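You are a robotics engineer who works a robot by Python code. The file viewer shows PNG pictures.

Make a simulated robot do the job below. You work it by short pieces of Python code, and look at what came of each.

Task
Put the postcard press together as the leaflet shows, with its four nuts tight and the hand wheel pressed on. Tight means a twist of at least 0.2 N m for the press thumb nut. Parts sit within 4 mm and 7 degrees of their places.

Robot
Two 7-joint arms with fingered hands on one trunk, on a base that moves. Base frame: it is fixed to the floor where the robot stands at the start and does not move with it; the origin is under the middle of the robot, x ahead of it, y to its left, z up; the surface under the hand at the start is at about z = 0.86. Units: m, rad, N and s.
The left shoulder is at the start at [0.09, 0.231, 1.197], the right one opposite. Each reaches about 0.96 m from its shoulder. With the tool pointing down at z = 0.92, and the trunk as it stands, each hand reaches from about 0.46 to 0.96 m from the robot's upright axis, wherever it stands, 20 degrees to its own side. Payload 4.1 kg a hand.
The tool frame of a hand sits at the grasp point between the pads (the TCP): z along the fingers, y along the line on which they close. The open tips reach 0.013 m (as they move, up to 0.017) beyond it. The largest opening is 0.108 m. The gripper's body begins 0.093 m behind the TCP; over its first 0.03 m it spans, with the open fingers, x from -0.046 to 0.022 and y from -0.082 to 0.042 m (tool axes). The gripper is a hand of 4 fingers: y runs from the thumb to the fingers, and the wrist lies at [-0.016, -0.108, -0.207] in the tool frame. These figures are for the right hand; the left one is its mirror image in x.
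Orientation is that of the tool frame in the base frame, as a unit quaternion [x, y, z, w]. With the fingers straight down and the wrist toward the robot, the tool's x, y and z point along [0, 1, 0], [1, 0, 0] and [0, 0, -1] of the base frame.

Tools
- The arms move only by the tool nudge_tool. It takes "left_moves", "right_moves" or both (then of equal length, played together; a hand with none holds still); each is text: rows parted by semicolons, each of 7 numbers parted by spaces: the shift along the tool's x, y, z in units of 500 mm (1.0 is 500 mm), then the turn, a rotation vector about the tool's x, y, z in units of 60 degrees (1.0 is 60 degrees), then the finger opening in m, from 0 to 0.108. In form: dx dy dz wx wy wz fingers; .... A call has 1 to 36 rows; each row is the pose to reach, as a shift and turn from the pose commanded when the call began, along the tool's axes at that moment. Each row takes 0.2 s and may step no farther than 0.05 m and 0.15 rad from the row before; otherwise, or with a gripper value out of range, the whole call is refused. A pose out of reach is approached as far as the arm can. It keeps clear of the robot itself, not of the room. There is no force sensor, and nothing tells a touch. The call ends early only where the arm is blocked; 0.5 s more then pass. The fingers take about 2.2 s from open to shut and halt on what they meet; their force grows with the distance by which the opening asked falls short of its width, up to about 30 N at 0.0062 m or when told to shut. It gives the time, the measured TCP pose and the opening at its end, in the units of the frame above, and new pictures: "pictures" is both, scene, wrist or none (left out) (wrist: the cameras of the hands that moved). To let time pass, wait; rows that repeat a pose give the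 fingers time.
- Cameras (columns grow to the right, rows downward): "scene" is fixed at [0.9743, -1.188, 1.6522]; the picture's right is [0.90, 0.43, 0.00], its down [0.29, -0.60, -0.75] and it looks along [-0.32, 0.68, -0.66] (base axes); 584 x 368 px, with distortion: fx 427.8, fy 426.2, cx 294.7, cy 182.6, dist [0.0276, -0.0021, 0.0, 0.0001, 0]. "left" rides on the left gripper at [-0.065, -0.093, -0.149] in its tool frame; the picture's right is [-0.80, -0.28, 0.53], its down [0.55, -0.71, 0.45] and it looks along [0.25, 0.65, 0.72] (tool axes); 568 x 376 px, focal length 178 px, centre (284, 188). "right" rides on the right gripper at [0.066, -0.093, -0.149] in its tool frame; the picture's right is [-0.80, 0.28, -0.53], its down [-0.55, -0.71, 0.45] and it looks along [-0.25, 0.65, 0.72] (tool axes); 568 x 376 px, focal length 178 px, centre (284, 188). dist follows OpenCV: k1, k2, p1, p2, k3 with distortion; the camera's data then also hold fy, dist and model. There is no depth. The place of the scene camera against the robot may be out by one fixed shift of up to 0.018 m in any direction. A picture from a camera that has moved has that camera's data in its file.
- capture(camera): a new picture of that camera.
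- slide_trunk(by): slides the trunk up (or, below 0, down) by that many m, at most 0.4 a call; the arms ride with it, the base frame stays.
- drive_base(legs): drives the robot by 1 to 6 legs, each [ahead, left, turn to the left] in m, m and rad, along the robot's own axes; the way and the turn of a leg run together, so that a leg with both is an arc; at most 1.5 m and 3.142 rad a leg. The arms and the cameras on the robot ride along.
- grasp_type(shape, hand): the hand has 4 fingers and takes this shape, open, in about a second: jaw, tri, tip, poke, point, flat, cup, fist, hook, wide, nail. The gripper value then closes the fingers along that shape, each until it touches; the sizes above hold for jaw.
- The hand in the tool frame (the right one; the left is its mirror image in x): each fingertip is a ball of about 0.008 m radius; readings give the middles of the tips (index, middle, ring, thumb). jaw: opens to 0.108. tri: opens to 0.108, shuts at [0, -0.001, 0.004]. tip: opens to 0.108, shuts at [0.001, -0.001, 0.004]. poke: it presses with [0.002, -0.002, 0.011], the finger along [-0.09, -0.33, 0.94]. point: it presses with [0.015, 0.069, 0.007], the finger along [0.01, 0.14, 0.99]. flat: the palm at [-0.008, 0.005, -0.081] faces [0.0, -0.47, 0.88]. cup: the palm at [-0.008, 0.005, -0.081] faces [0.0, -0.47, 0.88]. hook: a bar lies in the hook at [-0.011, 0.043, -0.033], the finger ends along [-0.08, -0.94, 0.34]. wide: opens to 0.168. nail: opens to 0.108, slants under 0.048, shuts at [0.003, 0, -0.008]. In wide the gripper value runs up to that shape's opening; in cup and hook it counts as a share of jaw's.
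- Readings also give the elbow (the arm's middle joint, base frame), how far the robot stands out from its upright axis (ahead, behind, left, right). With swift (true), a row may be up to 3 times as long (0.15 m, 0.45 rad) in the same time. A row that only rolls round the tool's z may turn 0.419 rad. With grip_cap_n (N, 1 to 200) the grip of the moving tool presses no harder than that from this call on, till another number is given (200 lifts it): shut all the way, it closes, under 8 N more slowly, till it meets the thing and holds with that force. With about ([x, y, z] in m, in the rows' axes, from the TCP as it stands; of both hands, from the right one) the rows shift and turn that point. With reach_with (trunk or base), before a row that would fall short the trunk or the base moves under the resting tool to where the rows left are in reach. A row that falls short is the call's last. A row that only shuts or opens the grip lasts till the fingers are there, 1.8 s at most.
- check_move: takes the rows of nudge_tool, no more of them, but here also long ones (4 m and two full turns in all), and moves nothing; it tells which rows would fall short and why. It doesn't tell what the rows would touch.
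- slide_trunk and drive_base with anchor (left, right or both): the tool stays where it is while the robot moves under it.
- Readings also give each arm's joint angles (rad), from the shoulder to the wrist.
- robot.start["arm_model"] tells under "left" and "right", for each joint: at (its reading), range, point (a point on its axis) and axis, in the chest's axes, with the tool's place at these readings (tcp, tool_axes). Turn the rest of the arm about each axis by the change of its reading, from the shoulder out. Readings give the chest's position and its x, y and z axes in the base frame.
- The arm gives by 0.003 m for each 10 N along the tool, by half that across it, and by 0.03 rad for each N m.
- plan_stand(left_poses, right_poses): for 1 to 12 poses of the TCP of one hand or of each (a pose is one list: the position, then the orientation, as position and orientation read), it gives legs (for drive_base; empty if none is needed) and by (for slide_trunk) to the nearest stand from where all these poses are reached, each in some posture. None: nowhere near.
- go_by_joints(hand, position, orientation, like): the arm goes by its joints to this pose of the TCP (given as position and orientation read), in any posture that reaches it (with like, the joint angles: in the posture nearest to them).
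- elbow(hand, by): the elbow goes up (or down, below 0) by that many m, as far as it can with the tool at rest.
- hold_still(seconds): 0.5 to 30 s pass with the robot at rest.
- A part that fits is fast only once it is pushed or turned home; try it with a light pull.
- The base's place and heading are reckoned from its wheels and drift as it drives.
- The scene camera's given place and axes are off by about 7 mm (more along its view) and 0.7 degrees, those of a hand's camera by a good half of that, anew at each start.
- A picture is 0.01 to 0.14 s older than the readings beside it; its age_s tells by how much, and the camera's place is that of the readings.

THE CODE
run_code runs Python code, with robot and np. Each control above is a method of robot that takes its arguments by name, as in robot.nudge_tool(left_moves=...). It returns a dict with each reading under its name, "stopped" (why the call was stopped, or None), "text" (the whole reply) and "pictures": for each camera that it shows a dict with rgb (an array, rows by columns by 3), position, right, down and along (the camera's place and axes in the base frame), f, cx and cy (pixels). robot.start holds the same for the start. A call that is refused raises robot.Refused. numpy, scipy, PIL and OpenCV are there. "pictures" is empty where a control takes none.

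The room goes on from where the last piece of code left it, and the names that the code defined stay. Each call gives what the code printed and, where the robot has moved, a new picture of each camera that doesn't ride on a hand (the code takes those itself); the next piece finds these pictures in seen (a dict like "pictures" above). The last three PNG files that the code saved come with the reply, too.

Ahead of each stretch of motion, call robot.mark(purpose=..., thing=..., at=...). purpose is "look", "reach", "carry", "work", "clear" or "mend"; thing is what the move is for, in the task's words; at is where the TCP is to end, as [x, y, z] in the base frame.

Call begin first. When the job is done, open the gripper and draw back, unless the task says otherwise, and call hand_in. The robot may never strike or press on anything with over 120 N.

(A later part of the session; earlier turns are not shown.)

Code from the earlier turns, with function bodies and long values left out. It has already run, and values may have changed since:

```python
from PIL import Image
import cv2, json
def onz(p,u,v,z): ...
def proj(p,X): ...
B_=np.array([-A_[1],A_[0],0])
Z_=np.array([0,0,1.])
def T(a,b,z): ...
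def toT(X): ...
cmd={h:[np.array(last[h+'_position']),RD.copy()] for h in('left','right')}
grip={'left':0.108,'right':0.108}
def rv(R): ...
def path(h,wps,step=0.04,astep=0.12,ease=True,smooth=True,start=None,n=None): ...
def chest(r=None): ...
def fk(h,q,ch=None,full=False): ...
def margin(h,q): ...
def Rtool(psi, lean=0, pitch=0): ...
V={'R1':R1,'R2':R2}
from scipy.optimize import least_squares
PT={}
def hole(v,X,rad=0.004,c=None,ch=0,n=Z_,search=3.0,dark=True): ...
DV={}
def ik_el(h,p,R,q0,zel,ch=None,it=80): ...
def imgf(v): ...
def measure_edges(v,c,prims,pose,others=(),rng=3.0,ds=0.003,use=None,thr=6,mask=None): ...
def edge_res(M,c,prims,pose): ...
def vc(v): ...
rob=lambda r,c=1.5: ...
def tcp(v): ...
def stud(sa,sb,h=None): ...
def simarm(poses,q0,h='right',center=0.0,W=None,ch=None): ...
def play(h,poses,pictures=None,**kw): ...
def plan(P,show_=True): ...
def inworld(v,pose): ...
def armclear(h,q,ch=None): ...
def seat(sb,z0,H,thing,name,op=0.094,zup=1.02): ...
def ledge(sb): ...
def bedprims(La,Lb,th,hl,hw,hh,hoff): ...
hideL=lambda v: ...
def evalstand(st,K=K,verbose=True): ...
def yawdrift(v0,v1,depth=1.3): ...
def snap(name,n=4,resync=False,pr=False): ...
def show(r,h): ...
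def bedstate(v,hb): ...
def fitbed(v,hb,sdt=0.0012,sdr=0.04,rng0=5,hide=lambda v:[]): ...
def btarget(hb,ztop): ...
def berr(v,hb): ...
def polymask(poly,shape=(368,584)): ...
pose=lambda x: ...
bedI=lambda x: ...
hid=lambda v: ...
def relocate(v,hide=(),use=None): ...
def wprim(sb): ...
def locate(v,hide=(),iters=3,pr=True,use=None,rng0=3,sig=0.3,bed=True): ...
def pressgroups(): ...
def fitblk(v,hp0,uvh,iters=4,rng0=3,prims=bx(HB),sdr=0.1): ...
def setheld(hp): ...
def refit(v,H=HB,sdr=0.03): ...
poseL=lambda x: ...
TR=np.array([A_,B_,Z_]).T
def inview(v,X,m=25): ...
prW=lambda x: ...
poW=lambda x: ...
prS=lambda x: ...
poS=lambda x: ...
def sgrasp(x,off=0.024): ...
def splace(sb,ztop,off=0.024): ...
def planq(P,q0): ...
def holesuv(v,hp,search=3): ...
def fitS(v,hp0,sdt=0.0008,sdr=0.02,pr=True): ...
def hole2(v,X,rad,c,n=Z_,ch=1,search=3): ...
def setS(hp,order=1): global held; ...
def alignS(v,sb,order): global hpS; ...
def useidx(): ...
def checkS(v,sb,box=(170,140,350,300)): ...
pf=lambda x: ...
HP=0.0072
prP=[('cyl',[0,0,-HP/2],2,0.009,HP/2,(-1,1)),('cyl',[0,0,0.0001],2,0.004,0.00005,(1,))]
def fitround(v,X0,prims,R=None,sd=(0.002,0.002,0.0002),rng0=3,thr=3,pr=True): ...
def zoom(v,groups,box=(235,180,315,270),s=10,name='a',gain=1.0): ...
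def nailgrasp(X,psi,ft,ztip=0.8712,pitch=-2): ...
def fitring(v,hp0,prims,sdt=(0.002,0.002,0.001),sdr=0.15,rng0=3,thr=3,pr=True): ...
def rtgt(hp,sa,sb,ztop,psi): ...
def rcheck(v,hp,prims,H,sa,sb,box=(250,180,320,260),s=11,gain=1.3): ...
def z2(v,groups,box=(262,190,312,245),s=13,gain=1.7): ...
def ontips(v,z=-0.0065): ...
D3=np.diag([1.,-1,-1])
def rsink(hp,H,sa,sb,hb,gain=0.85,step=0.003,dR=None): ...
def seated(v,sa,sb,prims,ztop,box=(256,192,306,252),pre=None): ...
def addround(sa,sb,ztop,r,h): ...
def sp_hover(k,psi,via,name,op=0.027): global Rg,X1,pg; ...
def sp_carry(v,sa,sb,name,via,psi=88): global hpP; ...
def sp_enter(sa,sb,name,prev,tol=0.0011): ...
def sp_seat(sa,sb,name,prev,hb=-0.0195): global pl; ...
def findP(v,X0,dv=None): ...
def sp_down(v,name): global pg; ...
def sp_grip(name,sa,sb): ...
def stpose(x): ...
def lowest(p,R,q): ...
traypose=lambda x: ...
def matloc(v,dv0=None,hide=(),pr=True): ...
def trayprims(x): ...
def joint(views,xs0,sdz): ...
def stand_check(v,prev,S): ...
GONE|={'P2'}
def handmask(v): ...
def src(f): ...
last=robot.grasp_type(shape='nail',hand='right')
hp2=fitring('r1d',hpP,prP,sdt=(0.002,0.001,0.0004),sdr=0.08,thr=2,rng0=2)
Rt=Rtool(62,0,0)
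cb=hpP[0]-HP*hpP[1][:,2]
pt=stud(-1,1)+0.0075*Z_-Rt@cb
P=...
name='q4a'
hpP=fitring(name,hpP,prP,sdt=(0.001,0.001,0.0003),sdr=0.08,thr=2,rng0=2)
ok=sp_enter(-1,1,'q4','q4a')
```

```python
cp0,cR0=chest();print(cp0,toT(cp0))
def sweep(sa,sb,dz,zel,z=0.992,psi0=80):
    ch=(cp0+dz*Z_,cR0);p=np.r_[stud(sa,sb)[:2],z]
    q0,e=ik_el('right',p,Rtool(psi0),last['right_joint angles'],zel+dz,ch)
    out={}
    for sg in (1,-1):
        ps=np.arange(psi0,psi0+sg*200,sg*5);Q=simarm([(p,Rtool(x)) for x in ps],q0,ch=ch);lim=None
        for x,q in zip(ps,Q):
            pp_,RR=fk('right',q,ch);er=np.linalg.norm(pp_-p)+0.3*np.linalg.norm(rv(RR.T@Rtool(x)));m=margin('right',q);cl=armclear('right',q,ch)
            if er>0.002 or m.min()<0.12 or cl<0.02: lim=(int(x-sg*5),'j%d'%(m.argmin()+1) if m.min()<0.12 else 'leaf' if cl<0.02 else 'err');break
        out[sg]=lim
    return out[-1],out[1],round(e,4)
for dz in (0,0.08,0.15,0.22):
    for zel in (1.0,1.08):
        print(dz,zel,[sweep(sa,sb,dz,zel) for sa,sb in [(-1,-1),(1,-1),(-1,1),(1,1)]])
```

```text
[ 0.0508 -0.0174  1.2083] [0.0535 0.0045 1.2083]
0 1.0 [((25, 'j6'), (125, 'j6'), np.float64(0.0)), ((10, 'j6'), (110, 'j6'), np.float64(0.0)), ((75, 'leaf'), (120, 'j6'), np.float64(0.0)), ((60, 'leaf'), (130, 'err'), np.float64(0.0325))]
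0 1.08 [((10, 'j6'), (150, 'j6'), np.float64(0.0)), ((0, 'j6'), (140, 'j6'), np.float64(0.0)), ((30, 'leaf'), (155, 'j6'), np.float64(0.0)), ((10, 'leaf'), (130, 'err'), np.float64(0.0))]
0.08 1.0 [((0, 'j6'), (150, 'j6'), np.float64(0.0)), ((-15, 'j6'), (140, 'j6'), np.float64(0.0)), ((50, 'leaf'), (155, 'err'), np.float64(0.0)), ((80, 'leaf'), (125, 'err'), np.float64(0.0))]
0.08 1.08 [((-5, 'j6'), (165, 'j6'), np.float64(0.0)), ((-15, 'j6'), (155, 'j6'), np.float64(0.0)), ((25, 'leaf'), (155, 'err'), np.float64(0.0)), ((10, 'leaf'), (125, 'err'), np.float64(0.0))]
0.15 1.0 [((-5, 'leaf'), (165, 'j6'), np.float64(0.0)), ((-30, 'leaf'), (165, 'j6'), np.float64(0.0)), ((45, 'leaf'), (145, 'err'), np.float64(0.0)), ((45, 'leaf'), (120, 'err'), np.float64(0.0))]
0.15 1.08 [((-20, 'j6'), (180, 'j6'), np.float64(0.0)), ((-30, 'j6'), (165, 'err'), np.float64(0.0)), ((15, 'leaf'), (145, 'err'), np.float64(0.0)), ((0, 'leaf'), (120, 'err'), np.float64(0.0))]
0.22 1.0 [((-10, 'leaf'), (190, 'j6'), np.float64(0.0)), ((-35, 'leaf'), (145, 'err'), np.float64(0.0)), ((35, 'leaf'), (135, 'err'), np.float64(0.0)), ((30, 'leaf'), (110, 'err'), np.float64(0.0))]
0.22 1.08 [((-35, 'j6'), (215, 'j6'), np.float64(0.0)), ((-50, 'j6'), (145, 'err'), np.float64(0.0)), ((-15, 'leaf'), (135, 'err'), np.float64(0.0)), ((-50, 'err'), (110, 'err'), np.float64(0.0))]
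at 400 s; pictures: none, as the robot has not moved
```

```python
print(list(V.keys()))
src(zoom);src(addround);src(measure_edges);print(prP)
cands=[]
for v in V:
    try: c=vc(v)
    except: continue
    for k in ['N1','N2','N3','N4']:
        d=PT[k]-c['position']
        if d@c['along']>0.05:
            u=proj(c,PT[k])
            if 20<u[0]<548 and 20<u[1]<356 and c['rgb'].shape[1]==568: cands.append((round(float(d@c['along']),3),v,k,u.round(0),round(float(np.degrees(np.arcsin(-d[2]/np.linalg.norm(d)))))))
cands.sort(key=lambda x:x[0]);print(cands[:40])
```

```text
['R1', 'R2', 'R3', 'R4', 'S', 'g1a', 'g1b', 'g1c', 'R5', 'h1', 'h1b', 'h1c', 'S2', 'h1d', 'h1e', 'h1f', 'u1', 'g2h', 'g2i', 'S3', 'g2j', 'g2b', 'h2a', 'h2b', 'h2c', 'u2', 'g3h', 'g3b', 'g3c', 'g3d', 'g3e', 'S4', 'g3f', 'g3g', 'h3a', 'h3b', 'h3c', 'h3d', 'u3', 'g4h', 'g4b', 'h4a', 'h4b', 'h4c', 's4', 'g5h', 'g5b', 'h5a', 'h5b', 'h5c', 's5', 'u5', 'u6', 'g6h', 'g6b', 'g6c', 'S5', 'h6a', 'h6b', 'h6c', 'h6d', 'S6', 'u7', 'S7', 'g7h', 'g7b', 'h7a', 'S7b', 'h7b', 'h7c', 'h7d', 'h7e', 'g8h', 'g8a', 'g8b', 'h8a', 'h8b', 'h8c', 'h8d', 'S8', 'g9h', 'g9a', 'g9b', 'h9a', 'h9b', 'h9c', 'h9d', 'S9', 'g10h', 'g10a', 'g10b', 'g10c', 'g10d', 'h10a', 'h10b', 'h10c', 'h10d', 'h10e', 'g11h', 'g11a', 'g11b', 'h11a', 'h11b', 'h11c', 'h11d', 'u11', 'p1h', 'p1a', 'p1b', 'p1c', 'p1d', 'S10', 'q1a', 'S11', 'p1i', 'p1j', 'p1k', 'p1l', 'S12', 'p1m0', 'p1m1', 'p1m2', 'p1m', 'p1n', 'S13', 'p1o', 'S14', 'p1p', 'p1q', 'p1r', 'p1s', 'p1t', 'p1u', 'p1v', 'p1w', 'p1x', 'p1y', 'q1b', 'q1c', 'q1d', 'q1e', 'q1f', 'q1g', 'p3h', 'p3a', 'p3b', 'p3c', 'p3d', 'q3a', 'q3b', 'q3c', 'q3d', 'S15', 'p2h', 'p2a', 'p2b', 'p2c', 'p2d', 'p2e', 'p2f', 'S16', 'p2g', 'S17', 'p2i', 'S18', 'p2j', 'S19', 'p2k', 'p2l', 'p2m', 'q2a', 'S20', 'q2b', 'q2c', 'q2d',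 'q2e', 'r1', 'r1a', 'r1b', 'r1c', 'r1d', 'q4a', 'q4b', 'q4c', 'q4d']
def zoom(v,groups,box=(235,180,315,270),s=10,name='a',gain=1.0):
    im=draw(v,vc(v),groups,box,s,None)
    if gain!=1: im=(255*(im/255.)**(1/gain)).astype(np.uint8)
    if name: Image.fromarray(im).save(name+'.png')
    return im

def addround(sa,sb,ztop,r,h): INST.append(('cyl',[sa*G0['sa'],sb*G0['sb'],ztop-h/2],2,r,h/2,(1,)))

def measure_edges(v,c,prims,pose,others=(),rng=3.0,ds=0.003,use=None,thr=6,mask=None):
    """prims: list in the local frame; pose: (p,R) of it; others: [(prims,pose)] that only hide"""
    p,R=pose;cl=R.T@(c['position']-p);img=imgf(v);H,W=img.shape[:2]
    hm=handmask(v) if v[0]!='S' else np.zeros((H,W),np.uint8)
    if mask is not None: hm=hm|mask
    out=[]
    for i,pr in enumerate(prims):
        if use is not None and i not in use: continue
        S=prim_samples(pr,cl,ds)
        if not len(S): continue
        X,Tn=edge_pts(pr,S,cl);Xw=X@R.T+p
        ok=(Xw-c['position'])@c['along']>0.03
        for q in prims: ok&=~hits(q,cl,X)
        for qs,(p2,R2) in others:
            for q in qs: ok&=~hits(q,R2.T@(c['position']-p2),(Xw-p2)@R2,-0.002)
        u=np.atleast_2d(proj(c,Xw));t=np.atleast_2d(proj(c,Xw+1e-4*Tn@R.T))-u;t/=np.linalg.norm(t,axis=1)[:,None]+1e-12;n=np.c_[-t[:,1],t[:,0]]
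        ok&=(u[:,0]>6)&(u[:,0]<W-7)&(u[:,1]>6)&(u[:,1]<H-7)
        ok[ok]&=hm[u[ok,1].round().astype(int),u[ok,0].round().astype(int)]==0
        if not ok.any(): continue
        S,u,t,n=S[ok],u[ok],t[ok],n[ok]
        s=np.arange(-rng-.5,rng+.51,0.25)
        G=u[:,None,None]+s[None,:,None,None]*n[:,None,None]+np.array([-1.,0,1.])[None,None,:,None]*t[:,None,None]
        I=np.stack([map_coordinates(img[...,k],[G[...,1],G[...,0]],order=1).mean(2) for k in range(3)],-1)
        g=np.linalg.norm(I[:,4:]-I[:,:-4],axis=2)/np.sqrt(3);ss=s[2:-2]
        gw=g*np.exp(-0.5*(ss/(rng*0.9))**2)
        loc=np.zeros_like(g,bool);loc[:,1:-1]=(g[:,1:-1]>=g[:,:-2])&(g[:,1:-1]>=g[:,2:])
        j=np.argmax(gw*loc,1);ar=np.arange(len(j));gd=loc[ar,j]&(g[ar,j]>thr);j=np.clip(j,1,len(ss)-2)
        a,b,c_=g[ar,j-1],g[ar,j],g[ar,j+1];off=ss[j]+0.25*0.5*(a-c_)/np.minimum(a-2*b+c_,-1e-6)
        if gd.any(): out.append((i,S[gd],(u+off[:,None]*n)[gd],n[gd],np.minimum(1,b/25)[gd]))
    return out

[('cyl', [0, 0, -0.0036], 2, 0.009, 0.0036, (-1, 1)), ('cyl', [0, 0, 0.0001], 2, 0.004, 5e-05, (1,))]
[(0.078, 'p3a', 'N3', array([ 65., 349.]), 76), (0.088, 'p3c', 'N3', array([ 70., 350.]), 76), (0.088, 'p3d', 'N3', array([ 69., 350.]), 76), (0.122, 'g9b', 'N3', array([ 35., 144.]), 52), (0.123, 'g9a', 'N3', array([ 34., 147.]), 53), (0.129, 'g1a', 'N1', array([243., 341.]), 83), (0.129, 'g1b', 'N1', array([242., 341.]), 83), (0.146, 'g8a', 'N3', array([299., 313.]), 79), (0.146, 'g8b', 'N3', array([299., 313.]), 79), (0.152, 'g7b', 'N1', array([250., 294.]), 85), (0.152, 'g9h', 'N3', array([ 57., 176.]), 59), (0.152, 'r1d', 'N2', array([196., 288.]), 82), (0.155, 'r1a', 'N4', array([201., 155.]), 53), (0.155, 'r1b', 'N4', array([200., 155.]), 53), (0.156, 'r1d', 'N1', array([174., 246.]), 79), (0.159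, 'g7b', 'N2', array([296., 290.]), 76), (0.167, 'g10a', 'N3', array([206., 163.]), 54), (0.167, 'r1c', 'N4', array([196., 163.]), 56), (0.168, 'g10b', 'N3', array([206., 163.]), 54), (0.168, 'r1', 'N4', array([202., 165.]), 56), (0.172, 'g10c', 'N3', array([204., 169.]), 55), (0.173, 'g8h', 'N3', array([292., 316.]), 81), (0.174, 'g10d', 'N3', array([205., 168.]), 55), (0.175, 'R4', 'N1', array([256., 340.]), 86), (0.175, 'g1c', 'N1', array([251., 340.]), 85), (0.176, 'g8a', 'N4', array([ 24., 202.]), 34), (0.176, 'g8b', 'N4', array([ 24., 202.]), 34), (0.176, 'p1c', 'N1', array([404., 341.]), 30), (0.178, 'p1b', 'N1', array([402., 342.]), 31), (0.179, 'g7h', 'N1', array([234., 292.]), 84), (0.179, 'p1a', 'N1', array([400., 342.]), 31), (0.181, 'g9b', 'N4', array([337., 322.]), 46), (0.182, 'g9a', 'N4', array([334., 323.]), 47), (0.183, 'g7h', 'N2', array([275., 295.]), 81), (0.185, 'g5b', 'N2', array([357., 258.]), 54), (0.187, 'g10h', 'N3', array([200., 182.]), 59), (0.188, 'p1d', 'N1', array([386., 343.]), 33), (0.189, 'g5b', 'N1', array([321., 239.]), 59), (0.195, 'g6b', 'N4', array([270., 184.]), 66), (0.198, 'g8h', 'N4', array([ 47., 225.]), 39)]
at 400 s; pictures: none, as the robot has not moved
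```

```python
def crop(v,X,r=26,s=9,groups=[],gain=1.3):
    u=proj(vc(v),X);x0,y0=int(np.clip(u[0]-r,0,568-2*r)),int(np.clip(u[1]-r,0,376-2*r))
    return zoom(v,groups,box=(x0,y0,x0+2*r,y0+2*r),s=s,name=None,gain=gain)
sel=[('p3a','N3'),('g9b','N3'),('g1a','N1'),('r1a','N4'),('g8a','N4'),('p1c','N1'),('g9b','N4'),('g10a','N3')]
ims=[crop(v,PT[k]-0.007*Z_) for v,k in sel]
Image.fromarray(np.vstack([np.hstack(ims[:4]),np.hstack(ims[4:])])).save('a.png')
```

```text
at 400 s; pictures: a.png
```

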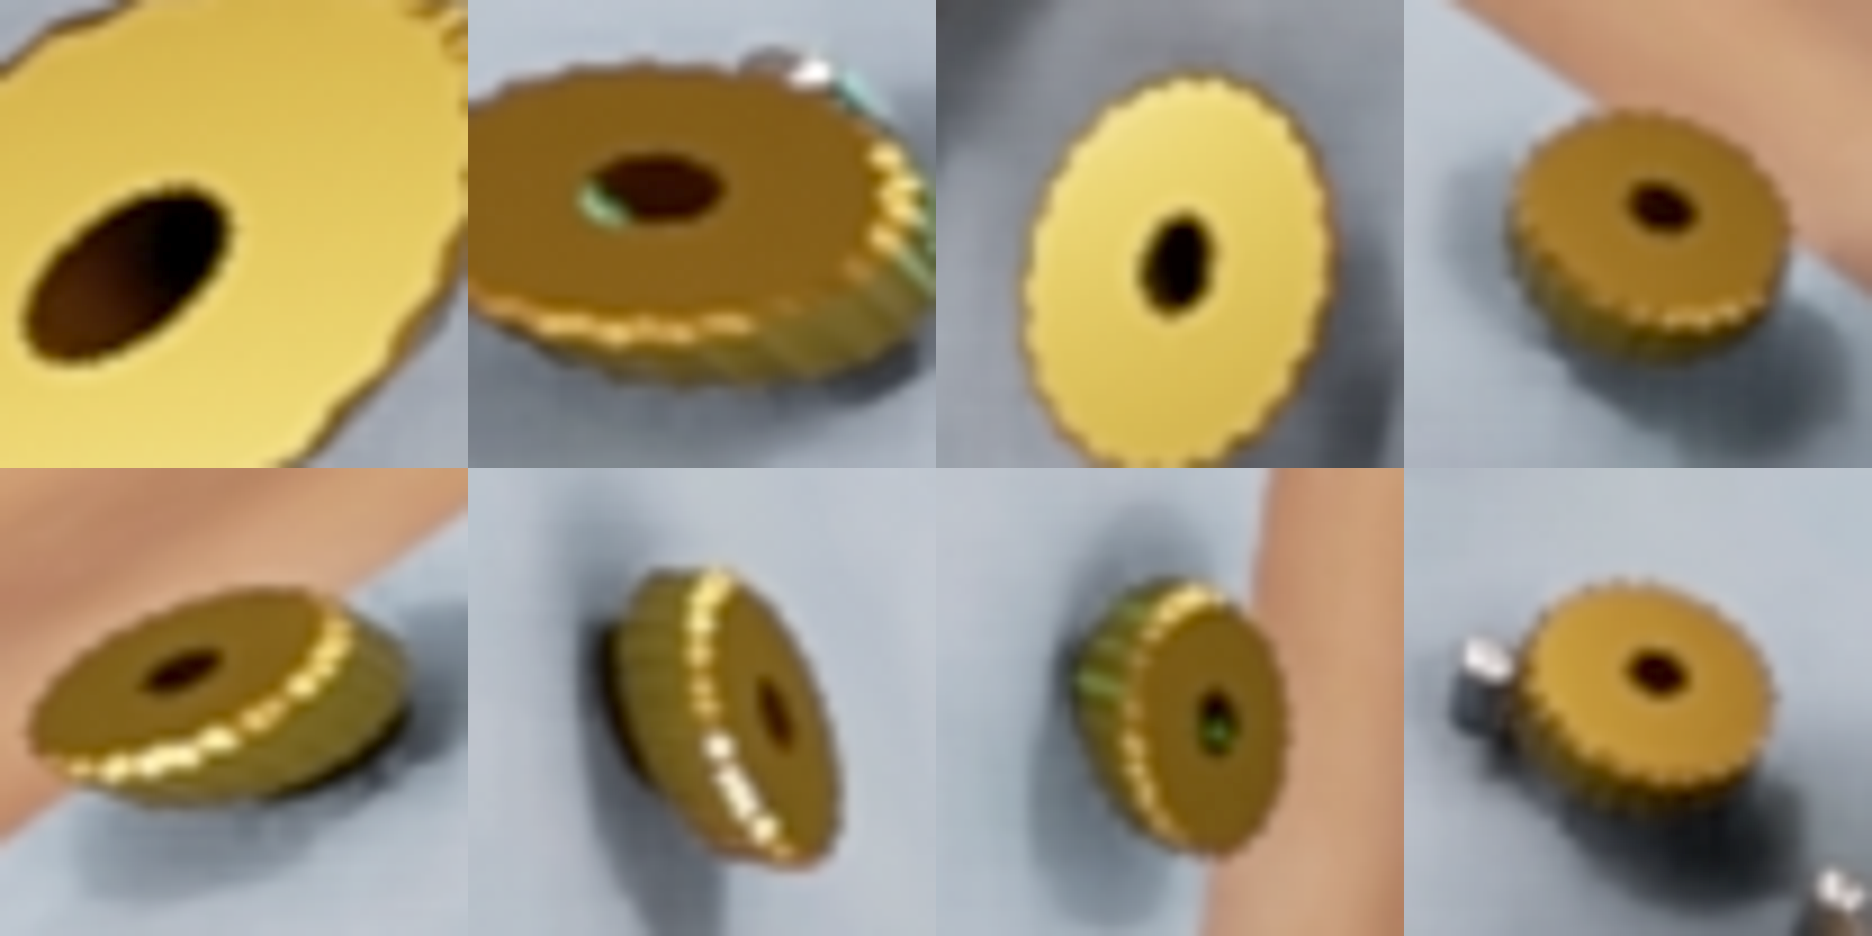

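```python
def nutprims(r=0.012,t=0.010,rc=0.008,H=0.016): return [('cyl',[0,0,-t/2],2,r,t/2,(-1,1)),('cyl',[0,0,0.0001],2,0.0025,0.00005,(1,)),('cyl',[0,0,-(H+t)/2],2,rc,(H-t)/2,(-1,))]
sel=[('g9b','N3'),('g1a','N1'),('r1a','N4'),('g8a','N4'),('p1c','N1'),('g9b','N4'),('g10a','N3'),('r1d','N1')]
x=np.r_[0.012,0.010,0.008,np.zeros(2*len(sel))]
X0s=[]
for v,k in sel:
    u,s=hole(v,PT[k],0.0025,c=vc(v),search=5);X0s.append(onz(vc(v),*u,0.8812))
for it in range(4):
    pr_=nutprims(*x[:3]);Ms=[measure_edges(v,vc(v),pr_,(X0s[i]+np.r_[x[3+2*i:5+2*i],0],TR),rng=2.5 if it<2 else 1.5,ds=0.0015,thr=4) for i,(v,k) in enumerate(sel)]
    f=lambda x:np.concatenate([rob(edge_res(Ms[i],vc(v),nutprims(*x[:3]),(X0s[i]+np.r_[x[3+2*i:5+2*i],0],TR))/0.3) for i,(v,k) in enumerate(sel)]+[[(x[2]-0.008)/0.003]])
    x=least_squares(f,x,x_scale=1e-3).x;print((x[:3]*1000).round(2))
ims=[crop(v,PT[k]-0.007*Z_,groups=[(nutprims(*x[:3]),(X0s[i]+np.r_[x[3+2*i:5+2*i],0],TR),(0,255,255))]) for i,(v,k) in enumerate(sel)]
Image.fromarray(np.vstack([np.hstack(ims[:4]),np.hstack(ims[4:])])).save('a.png')
```

```text
[11.69  9.9   7.79]
[11.67  9.94  7.86]
[11.65 10.    7.87]
[11.65 10.03  7.88]
at 400 s; pictures: a.png
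```

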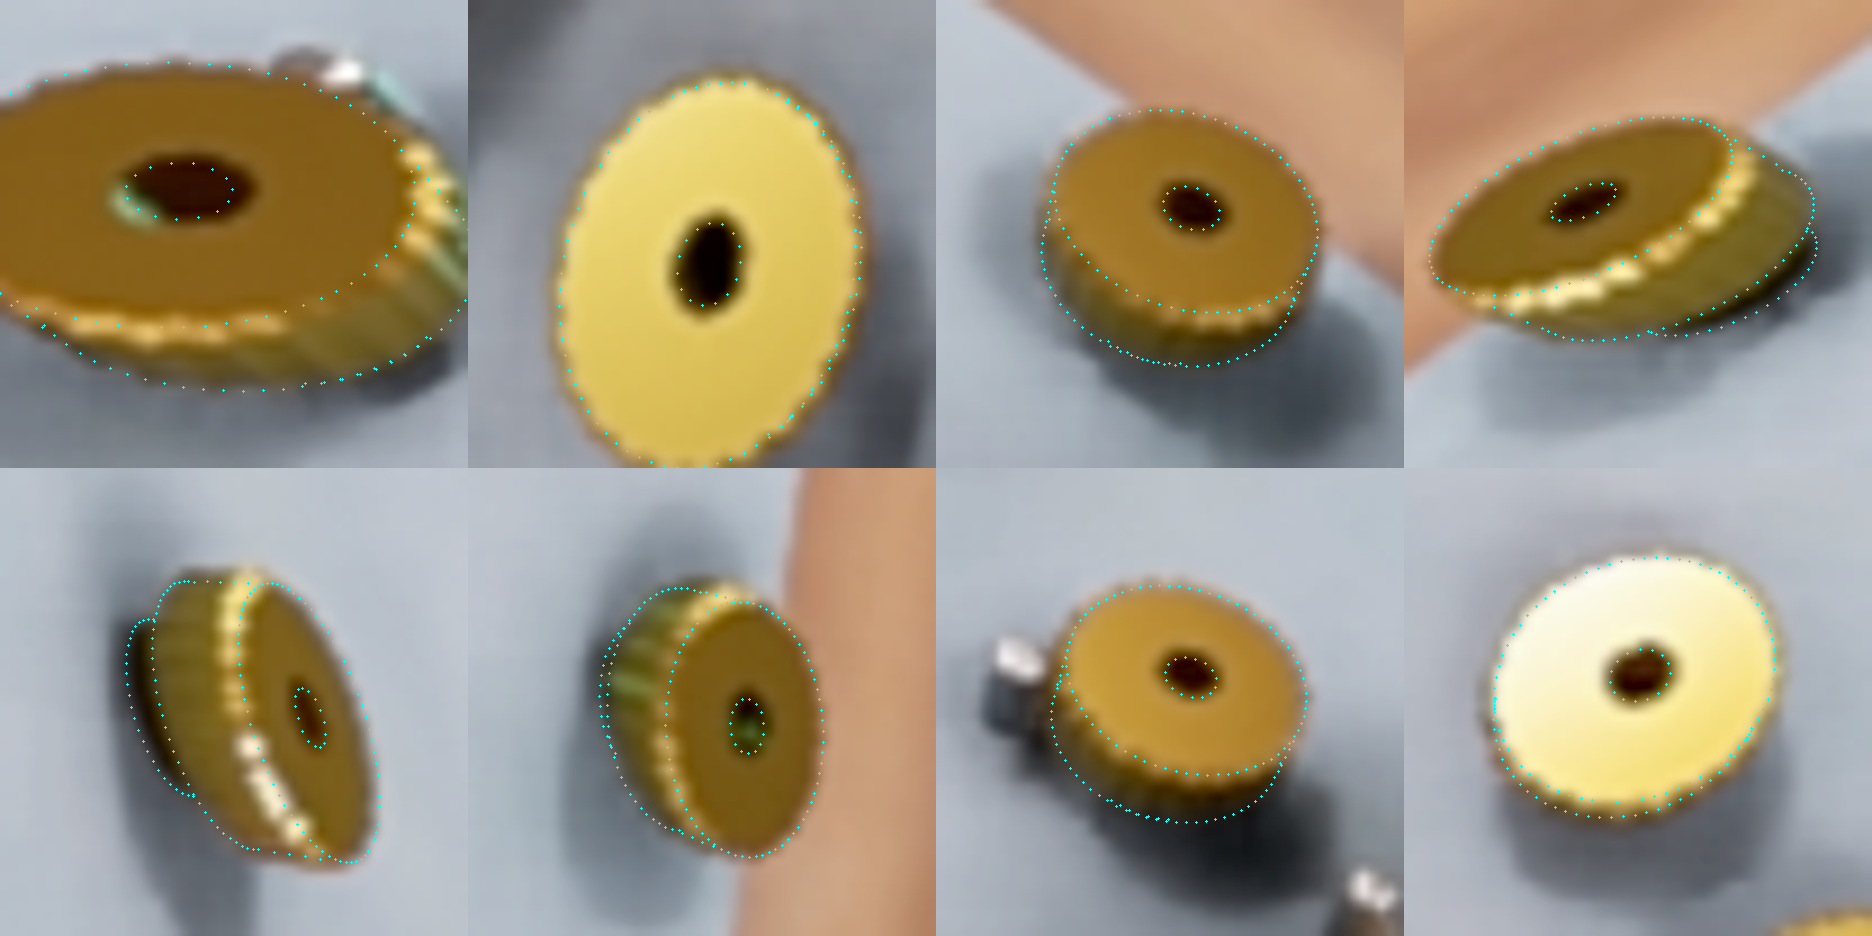

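```python
prN=nutprims(0.0118,0.010,0.008,0.016);prN[1]=('cyl',[0,0,0.0001],2,0.0028,0.00005,(1,));HN=0.016;ZN=0.8812
GT=np.array([0.0,-0.001,-0.0012])   # nut's top centre in the tool
cmd['right']=list(tcp('q4d'));p0,R0_=cmd['right']
pl=np.r_[p0[:2],1.028]-0.02*B_
robot.mark(purpose='clear',thing='blue spacer',at=pl.tolist())
P=path('right',[(np.r_[p0[:2],1.0],),(pl,)]);plan(P);play('right',P)
Rg=Rtool(12);X1=np.r_[PT['N4'][:2],ZN];pg=X1-Rg@GT
robot.mark(purpose='reach',thing='press thumb nut',at=pg.tolist())
last=robot.grasp_type(shape='tri',hand='right');grip['right']=0.108
P=path('right',[(T(0.78,0.05,1.035),Rtool(52),0.085),(T(0.79,-0.27,1.0),Rtool(28),0.04),(pg+0.06*Z_+0.02*B_,Rg,0.033),(pg+0.024*Z_,Rg,0.033)]);Q=plan(P)
play('right',P);name='n4h';snap(name);DV[name]=T(0.001,-0.001,0);p,R=tcp(name)
u,s=hole(name,X1,0.0028,c=vc(name),search=6);X1=fitround(name,onz(vc(name),*u,ZN),prN,rng0=2,thr=3);print(toT(X1),'in tool',R.T@(X1-p)*1000,last['right_fingertips']);z2(name,[(prN,(X1,TR),(0,255,255))],box=(240,180,320,255),s=10,gain=1.2)
```

```text
rows 4 err 0.0 end q [ 0.94  0.86 -0.61  1.75  1.01 -1.36  0.44] min margin [2.02 1.19 1.9  0.77 1.85 0.65 2.56] j6 -1.36 -1.28 j2max 0.86 elbow end [ 0.63 -0.13  1.11] min elbow z 1.079 leaf 0.044
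right t 401.8 T [0.7694 0.2739 1.0304] w 0.0282 elbow [ 0.63 -0.13  1.11] q [ 0.95  0.86 -0.6   1.76  1.01 -1.38  0.46]  
rows 23 err 0.0 end q [-0.54  1.16  0.74  1.3   1.36 -1.04 -0.25] min margin [0.53 1.11 1.77 0.4  1.5  0.64 2.5 ] j6 -1.37 -1.04 j2max 1.45 elbow end [ 0.38 -0.49  1.1 ] min elbow z 1.099 leaf 0.061
right t 408.4 T [ 0.8142 -0.5473  0.9066] w 0.0335 elbow [ 0.38 -0.49  1.09] q [-0.52  1.12  0.79  1.33  1.31 -1.09 -0.25]  
 moved mm [-0.22 -0.05  0.  ] 81 0.2
[ 0.8148 -0.5449  0.8812] in tool [-0.6624 -2.2107 25.9657] [[0.009, 0.023, 0.0039], [-0.0103, 0.0239, 0.0044], [-0.0274, -0.0081, -0.0605], [-0.0027, -0.0248, 0.0029]]
at 408 s; pictures: scene, a.png
```

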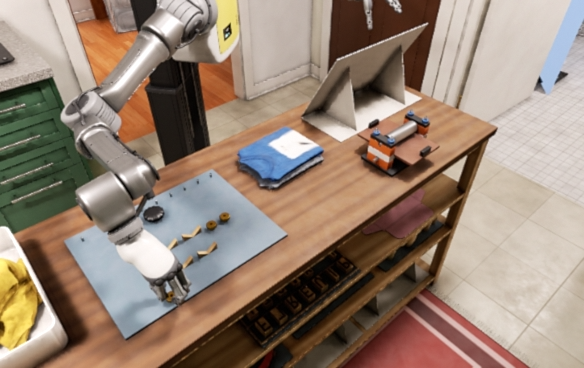

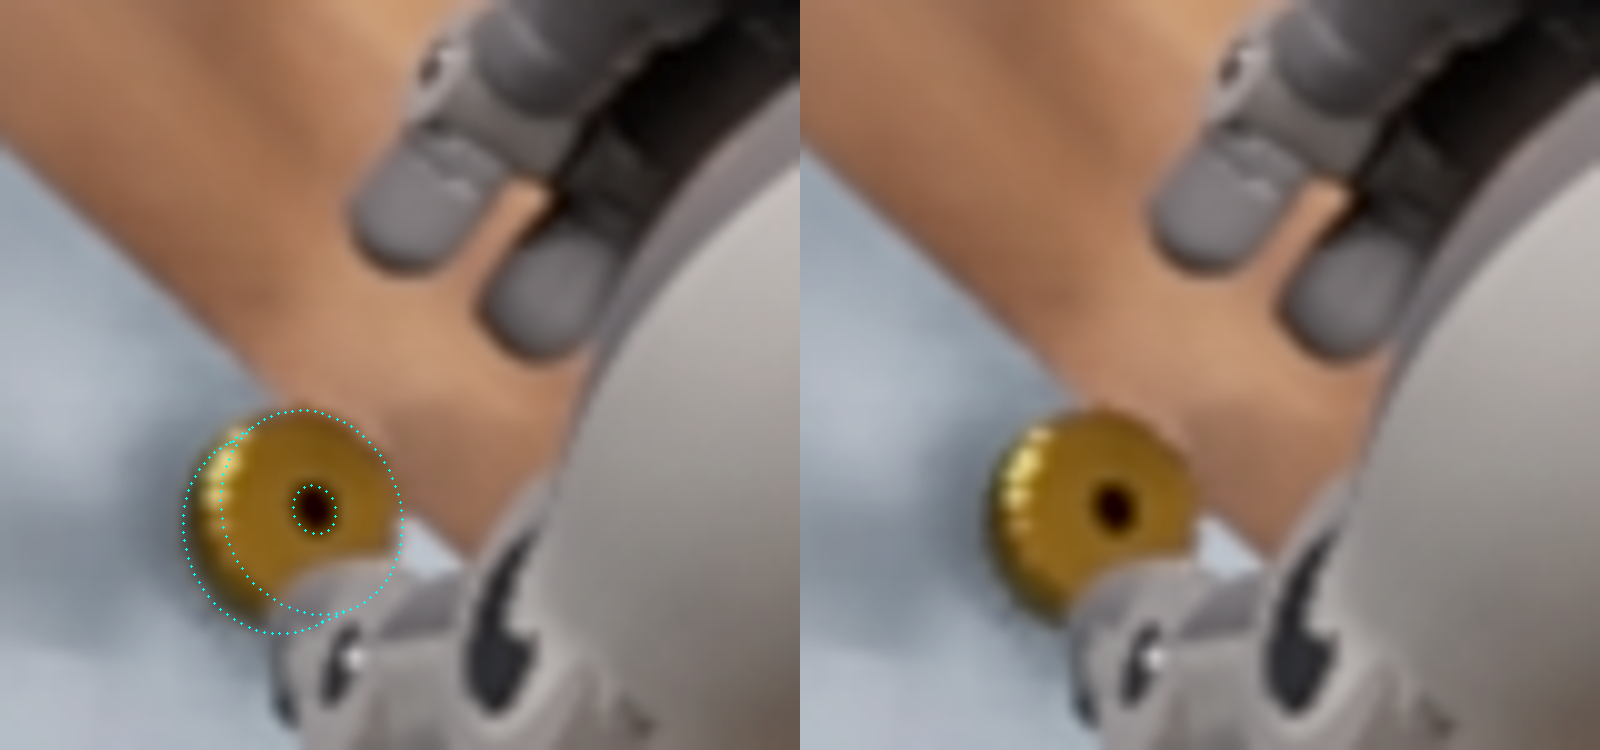

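```python
GT=np.array([0.0003,-0.001,-0.0012])
def nut_down(v,name):
    global pg
    pg=X1-Rg@GT
    p,R=tcp(v);cmd['right'][0]=0.1*cmd['right'][0]+0.9*p;p0=cmd['right'][0]
    fr=[0.25,0.55,0.8,0.94,1.0]
    play('right',[(np.r_[pg[:2],p0[2]+f*(pg[2]-0.0005-p0[2])],Rg,grip['right']) for f in fr]);snap(name);DV[name]=DV[v].copy()
    p,R=tcp(name);X=fitround(name,X1,prN,rng0=2,thr=3);print(toT(p),'in tool',R.T@(X-p)*1000,last['right_fingertips']);z2(name,[(prN,(X,TR),(0,255,255))],box=(250,180,320,250),s=10,gain=1.2)
nut_down('n4h','n4a')
```

```text
right t 409.8 T [ 0.8115 -0.5485  0.881 ] w 0.0335 elbow [ 0.38 -0.48  1.08] q [-0.49  1.1   0.75  1.3   1.3  -1.06 -0.28]  
 moved mm [ 0.72 -0.76 -0.01] 78 0.32
[ 0.8163 -0.5456  0.8803] in tool [ 0.0857 -0.8599 -0.8906] [[0.009, 0.023, 0.0039], [-0.0103, 0.0239, 0.0044], [-0.0274, -0.0081, -0.0605], [-0.0027, -0.0248, 0.0029]]
at 410 s; pictures: scene, a.png
```

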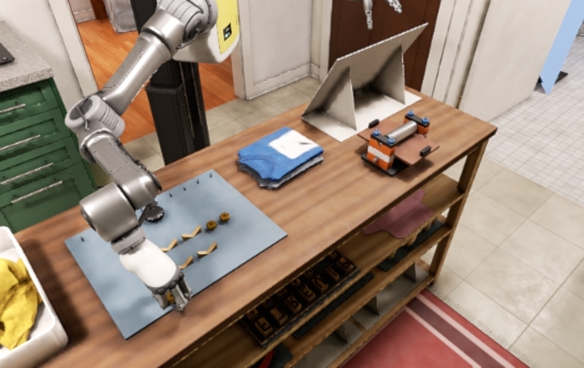

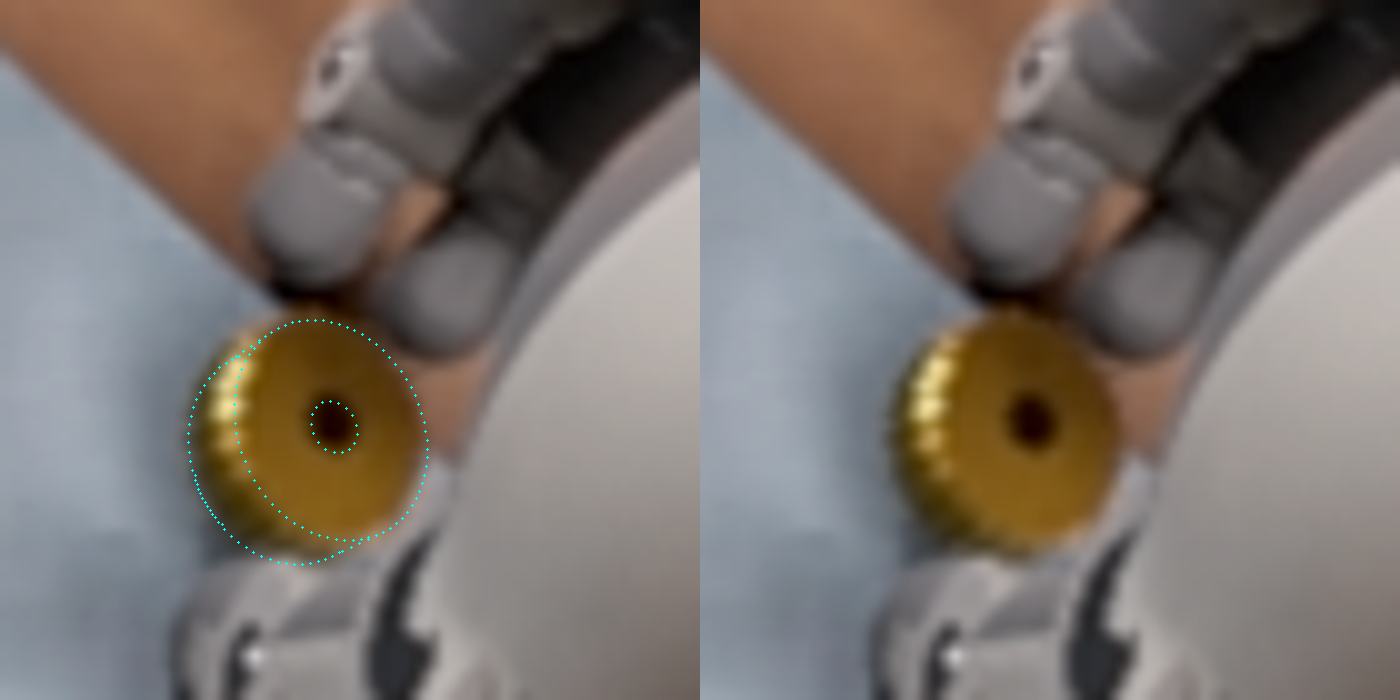

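```python
def nut_grip(name,sa,sb,cap=5):
    global hpN
    p1,R0_=cmd['right']
    play('right',[(p1,R0_,0.0)],grip_cap_n=cap);print(last['right_fingertips']);snap(name+'b');DV[name+'b']=DV[name+'a'].copy()
    robot.mark(purpose='carry',thing='press thumb nut',at=(stud(sa,sb)+0.015*Z_).tolist())
    play('right',[(p1+z*Z_,R0_,0.0) for z in (0.006,0.015,0.024)]);print(last['right_fingertips']);snap(name+'c');DV[name+'c']=DV[name+'a'].copy()
    ims=[]
    for v in (name+'b',name+'c'):
        hpN=fitring(v,(GT.copy(),D3),prN,sdt=(0.002,0.002,0.0006),sdr=0.1,thr=3,rng0=2.5)
        ims.append(zoom(v,[(prN,inworld(v,hpN),(0,255,255))],gain=1.2,name=None,s=12,box=(255,185,315,245)))
    Image.fromarray(np.hstack(ims)).save('a.png')
nut_grip('n4',-1,-1);GONE.add('N4')
```

```text
right t 410.9 T [ 0.8116 -0.5484  0.8815] w 0.0174 elbow [ 0.38 -0.48  1.08] q [-0.49  1.1   0.75  1.3   1.3  -1.06 -0.28]  
[[0.0102, 0.0167, 0.0039], [-0.01, 0.0147, 0.0041], [-0.0274, -0.0081, -0.0605], [-0.0006, -0.02, 0.0025]]
right t 411.9 T [ 0.8124 -0.5479  0.9029] w 0.0171 elbow [ 0.38 -0.49  1.08] q [-0.52  1.12  0.79  1.33  1.31 -1.09 -0.26]  
[[0.0097, 0.016, 0.0051], [-0.0103, 0.0138, 0.0042], [-0.0273, -0.0056, -0.068], [-0.0012, -0.0196, 0.0034]]
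 in hand mm [ 1.8   0.13 -1.27] up [ 0.129 -0.062 -0.99 ] sd [ 0.3  0.5  0.6 63.  39.7] 41 0.23
 in hand mm [ 2.    1.15 -1.18] up [-0.063 -0.028 -0.998] sd [ 0.3  0.5  0.6 64.  46.3] 41 0.12
at 412 s; pictures: scene, a.png
```

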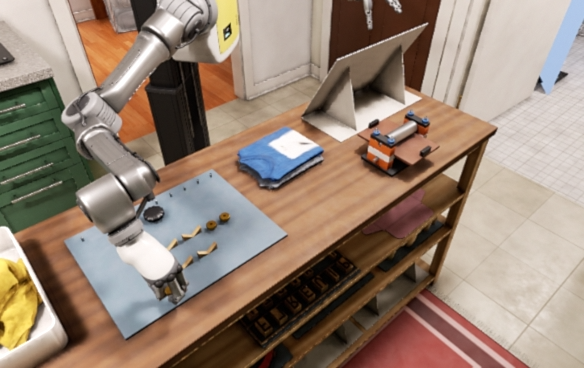

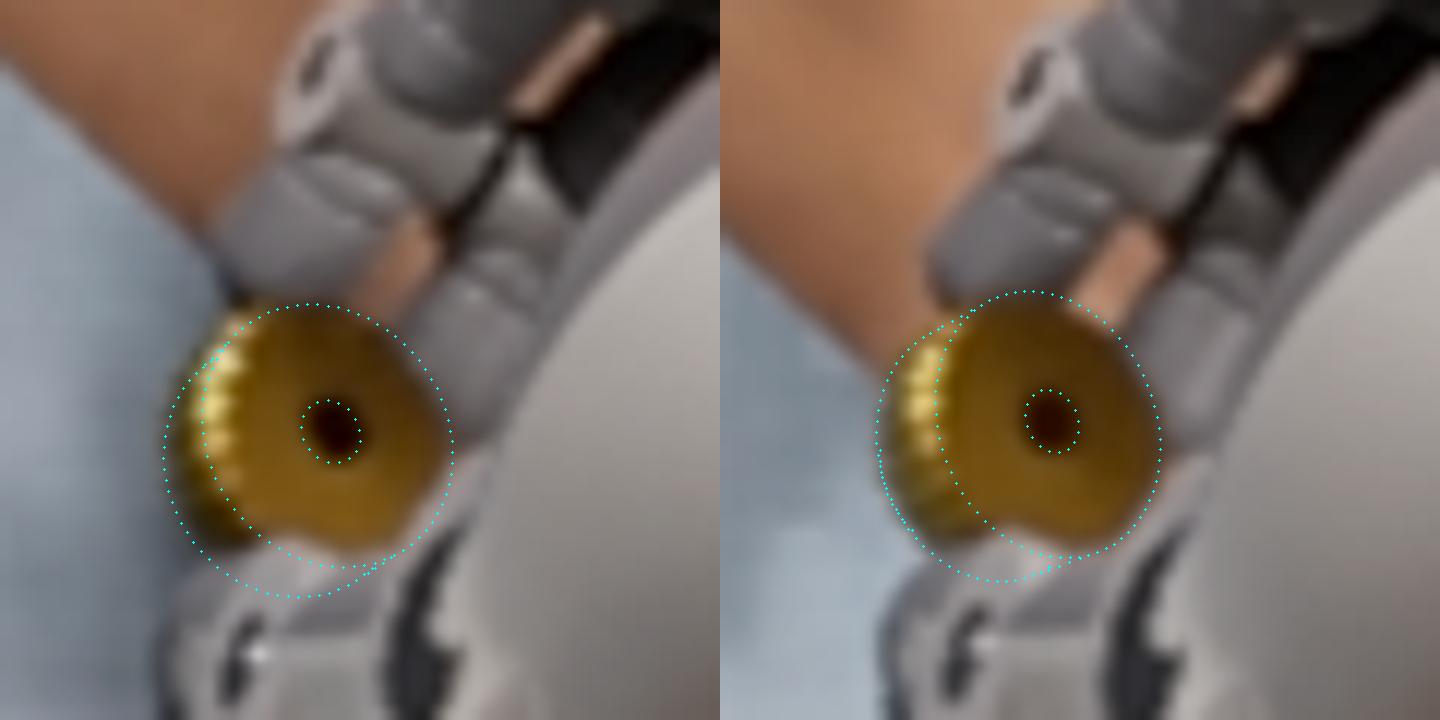

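```python
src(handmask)
_hm0=handmask
NUTV={}
def handmask(v):
    if v in NUTV:
        m=np.zeros((376,568),np.uint8)
        cv2.fillPoly(m,[np.array([[266,236],[272,230],[279,227],[284,229],[288,226],[292,222],[296,219],[303,203],[315,190],[568,100],[568,376],[250,376]])],1)
        return m
    return _hm0(v)
def fitnut(v,hp0,sdt=(0.002,0.002,0.001),sdr=0.12,rng0=2.5,pr=True):
    NUTV[v]=1
    try: return fitring(v,hp0,prN,sdt=sdt,sdr=sdr,thr=2.5,rng0=rng0,pr=pr)
    finally: NUTV.pop(v)
ims=[]
for v in ('n4a','n4b','n4c'):
    hp=fitnut(v,(np.array([0.001,0,-0.001]),D3))
    ims.append(zoom(v,[(prN,inworld(v,hp),(0,255,255))],gain=1.4,name=None,s=15,box=(262,198,302,242)))
Image.fromarray(np.vstack([np.hstack(ims),np.hstack([zoom(v,[],gain=1.4,name=None,s=15,box=(262,198,302,242)) for v in ('n4a','n4b','n4c')])])).save('a.png')
```

```text
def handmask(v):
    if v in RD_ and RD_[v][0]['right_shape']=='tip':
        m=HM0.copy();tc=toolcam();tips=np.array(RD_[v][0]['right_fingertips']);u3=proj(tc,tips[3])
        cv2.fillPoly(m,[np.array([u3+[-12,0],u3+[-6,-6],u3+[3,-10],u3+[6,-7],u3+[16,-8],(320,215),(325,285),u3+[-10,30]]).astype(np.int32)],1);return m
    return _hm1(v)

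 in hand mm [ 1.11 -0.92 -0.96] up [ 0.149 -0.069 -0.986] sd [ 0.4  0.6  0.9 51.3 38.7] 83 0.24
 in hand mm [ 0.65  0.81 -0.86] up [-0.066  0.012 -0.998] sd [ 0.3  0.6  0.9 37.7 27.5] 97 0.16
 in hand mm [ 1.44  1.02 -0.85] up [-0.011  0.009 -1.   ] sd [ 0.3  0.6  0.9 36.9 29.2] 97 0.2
at 412 s; pictures: a.png
```

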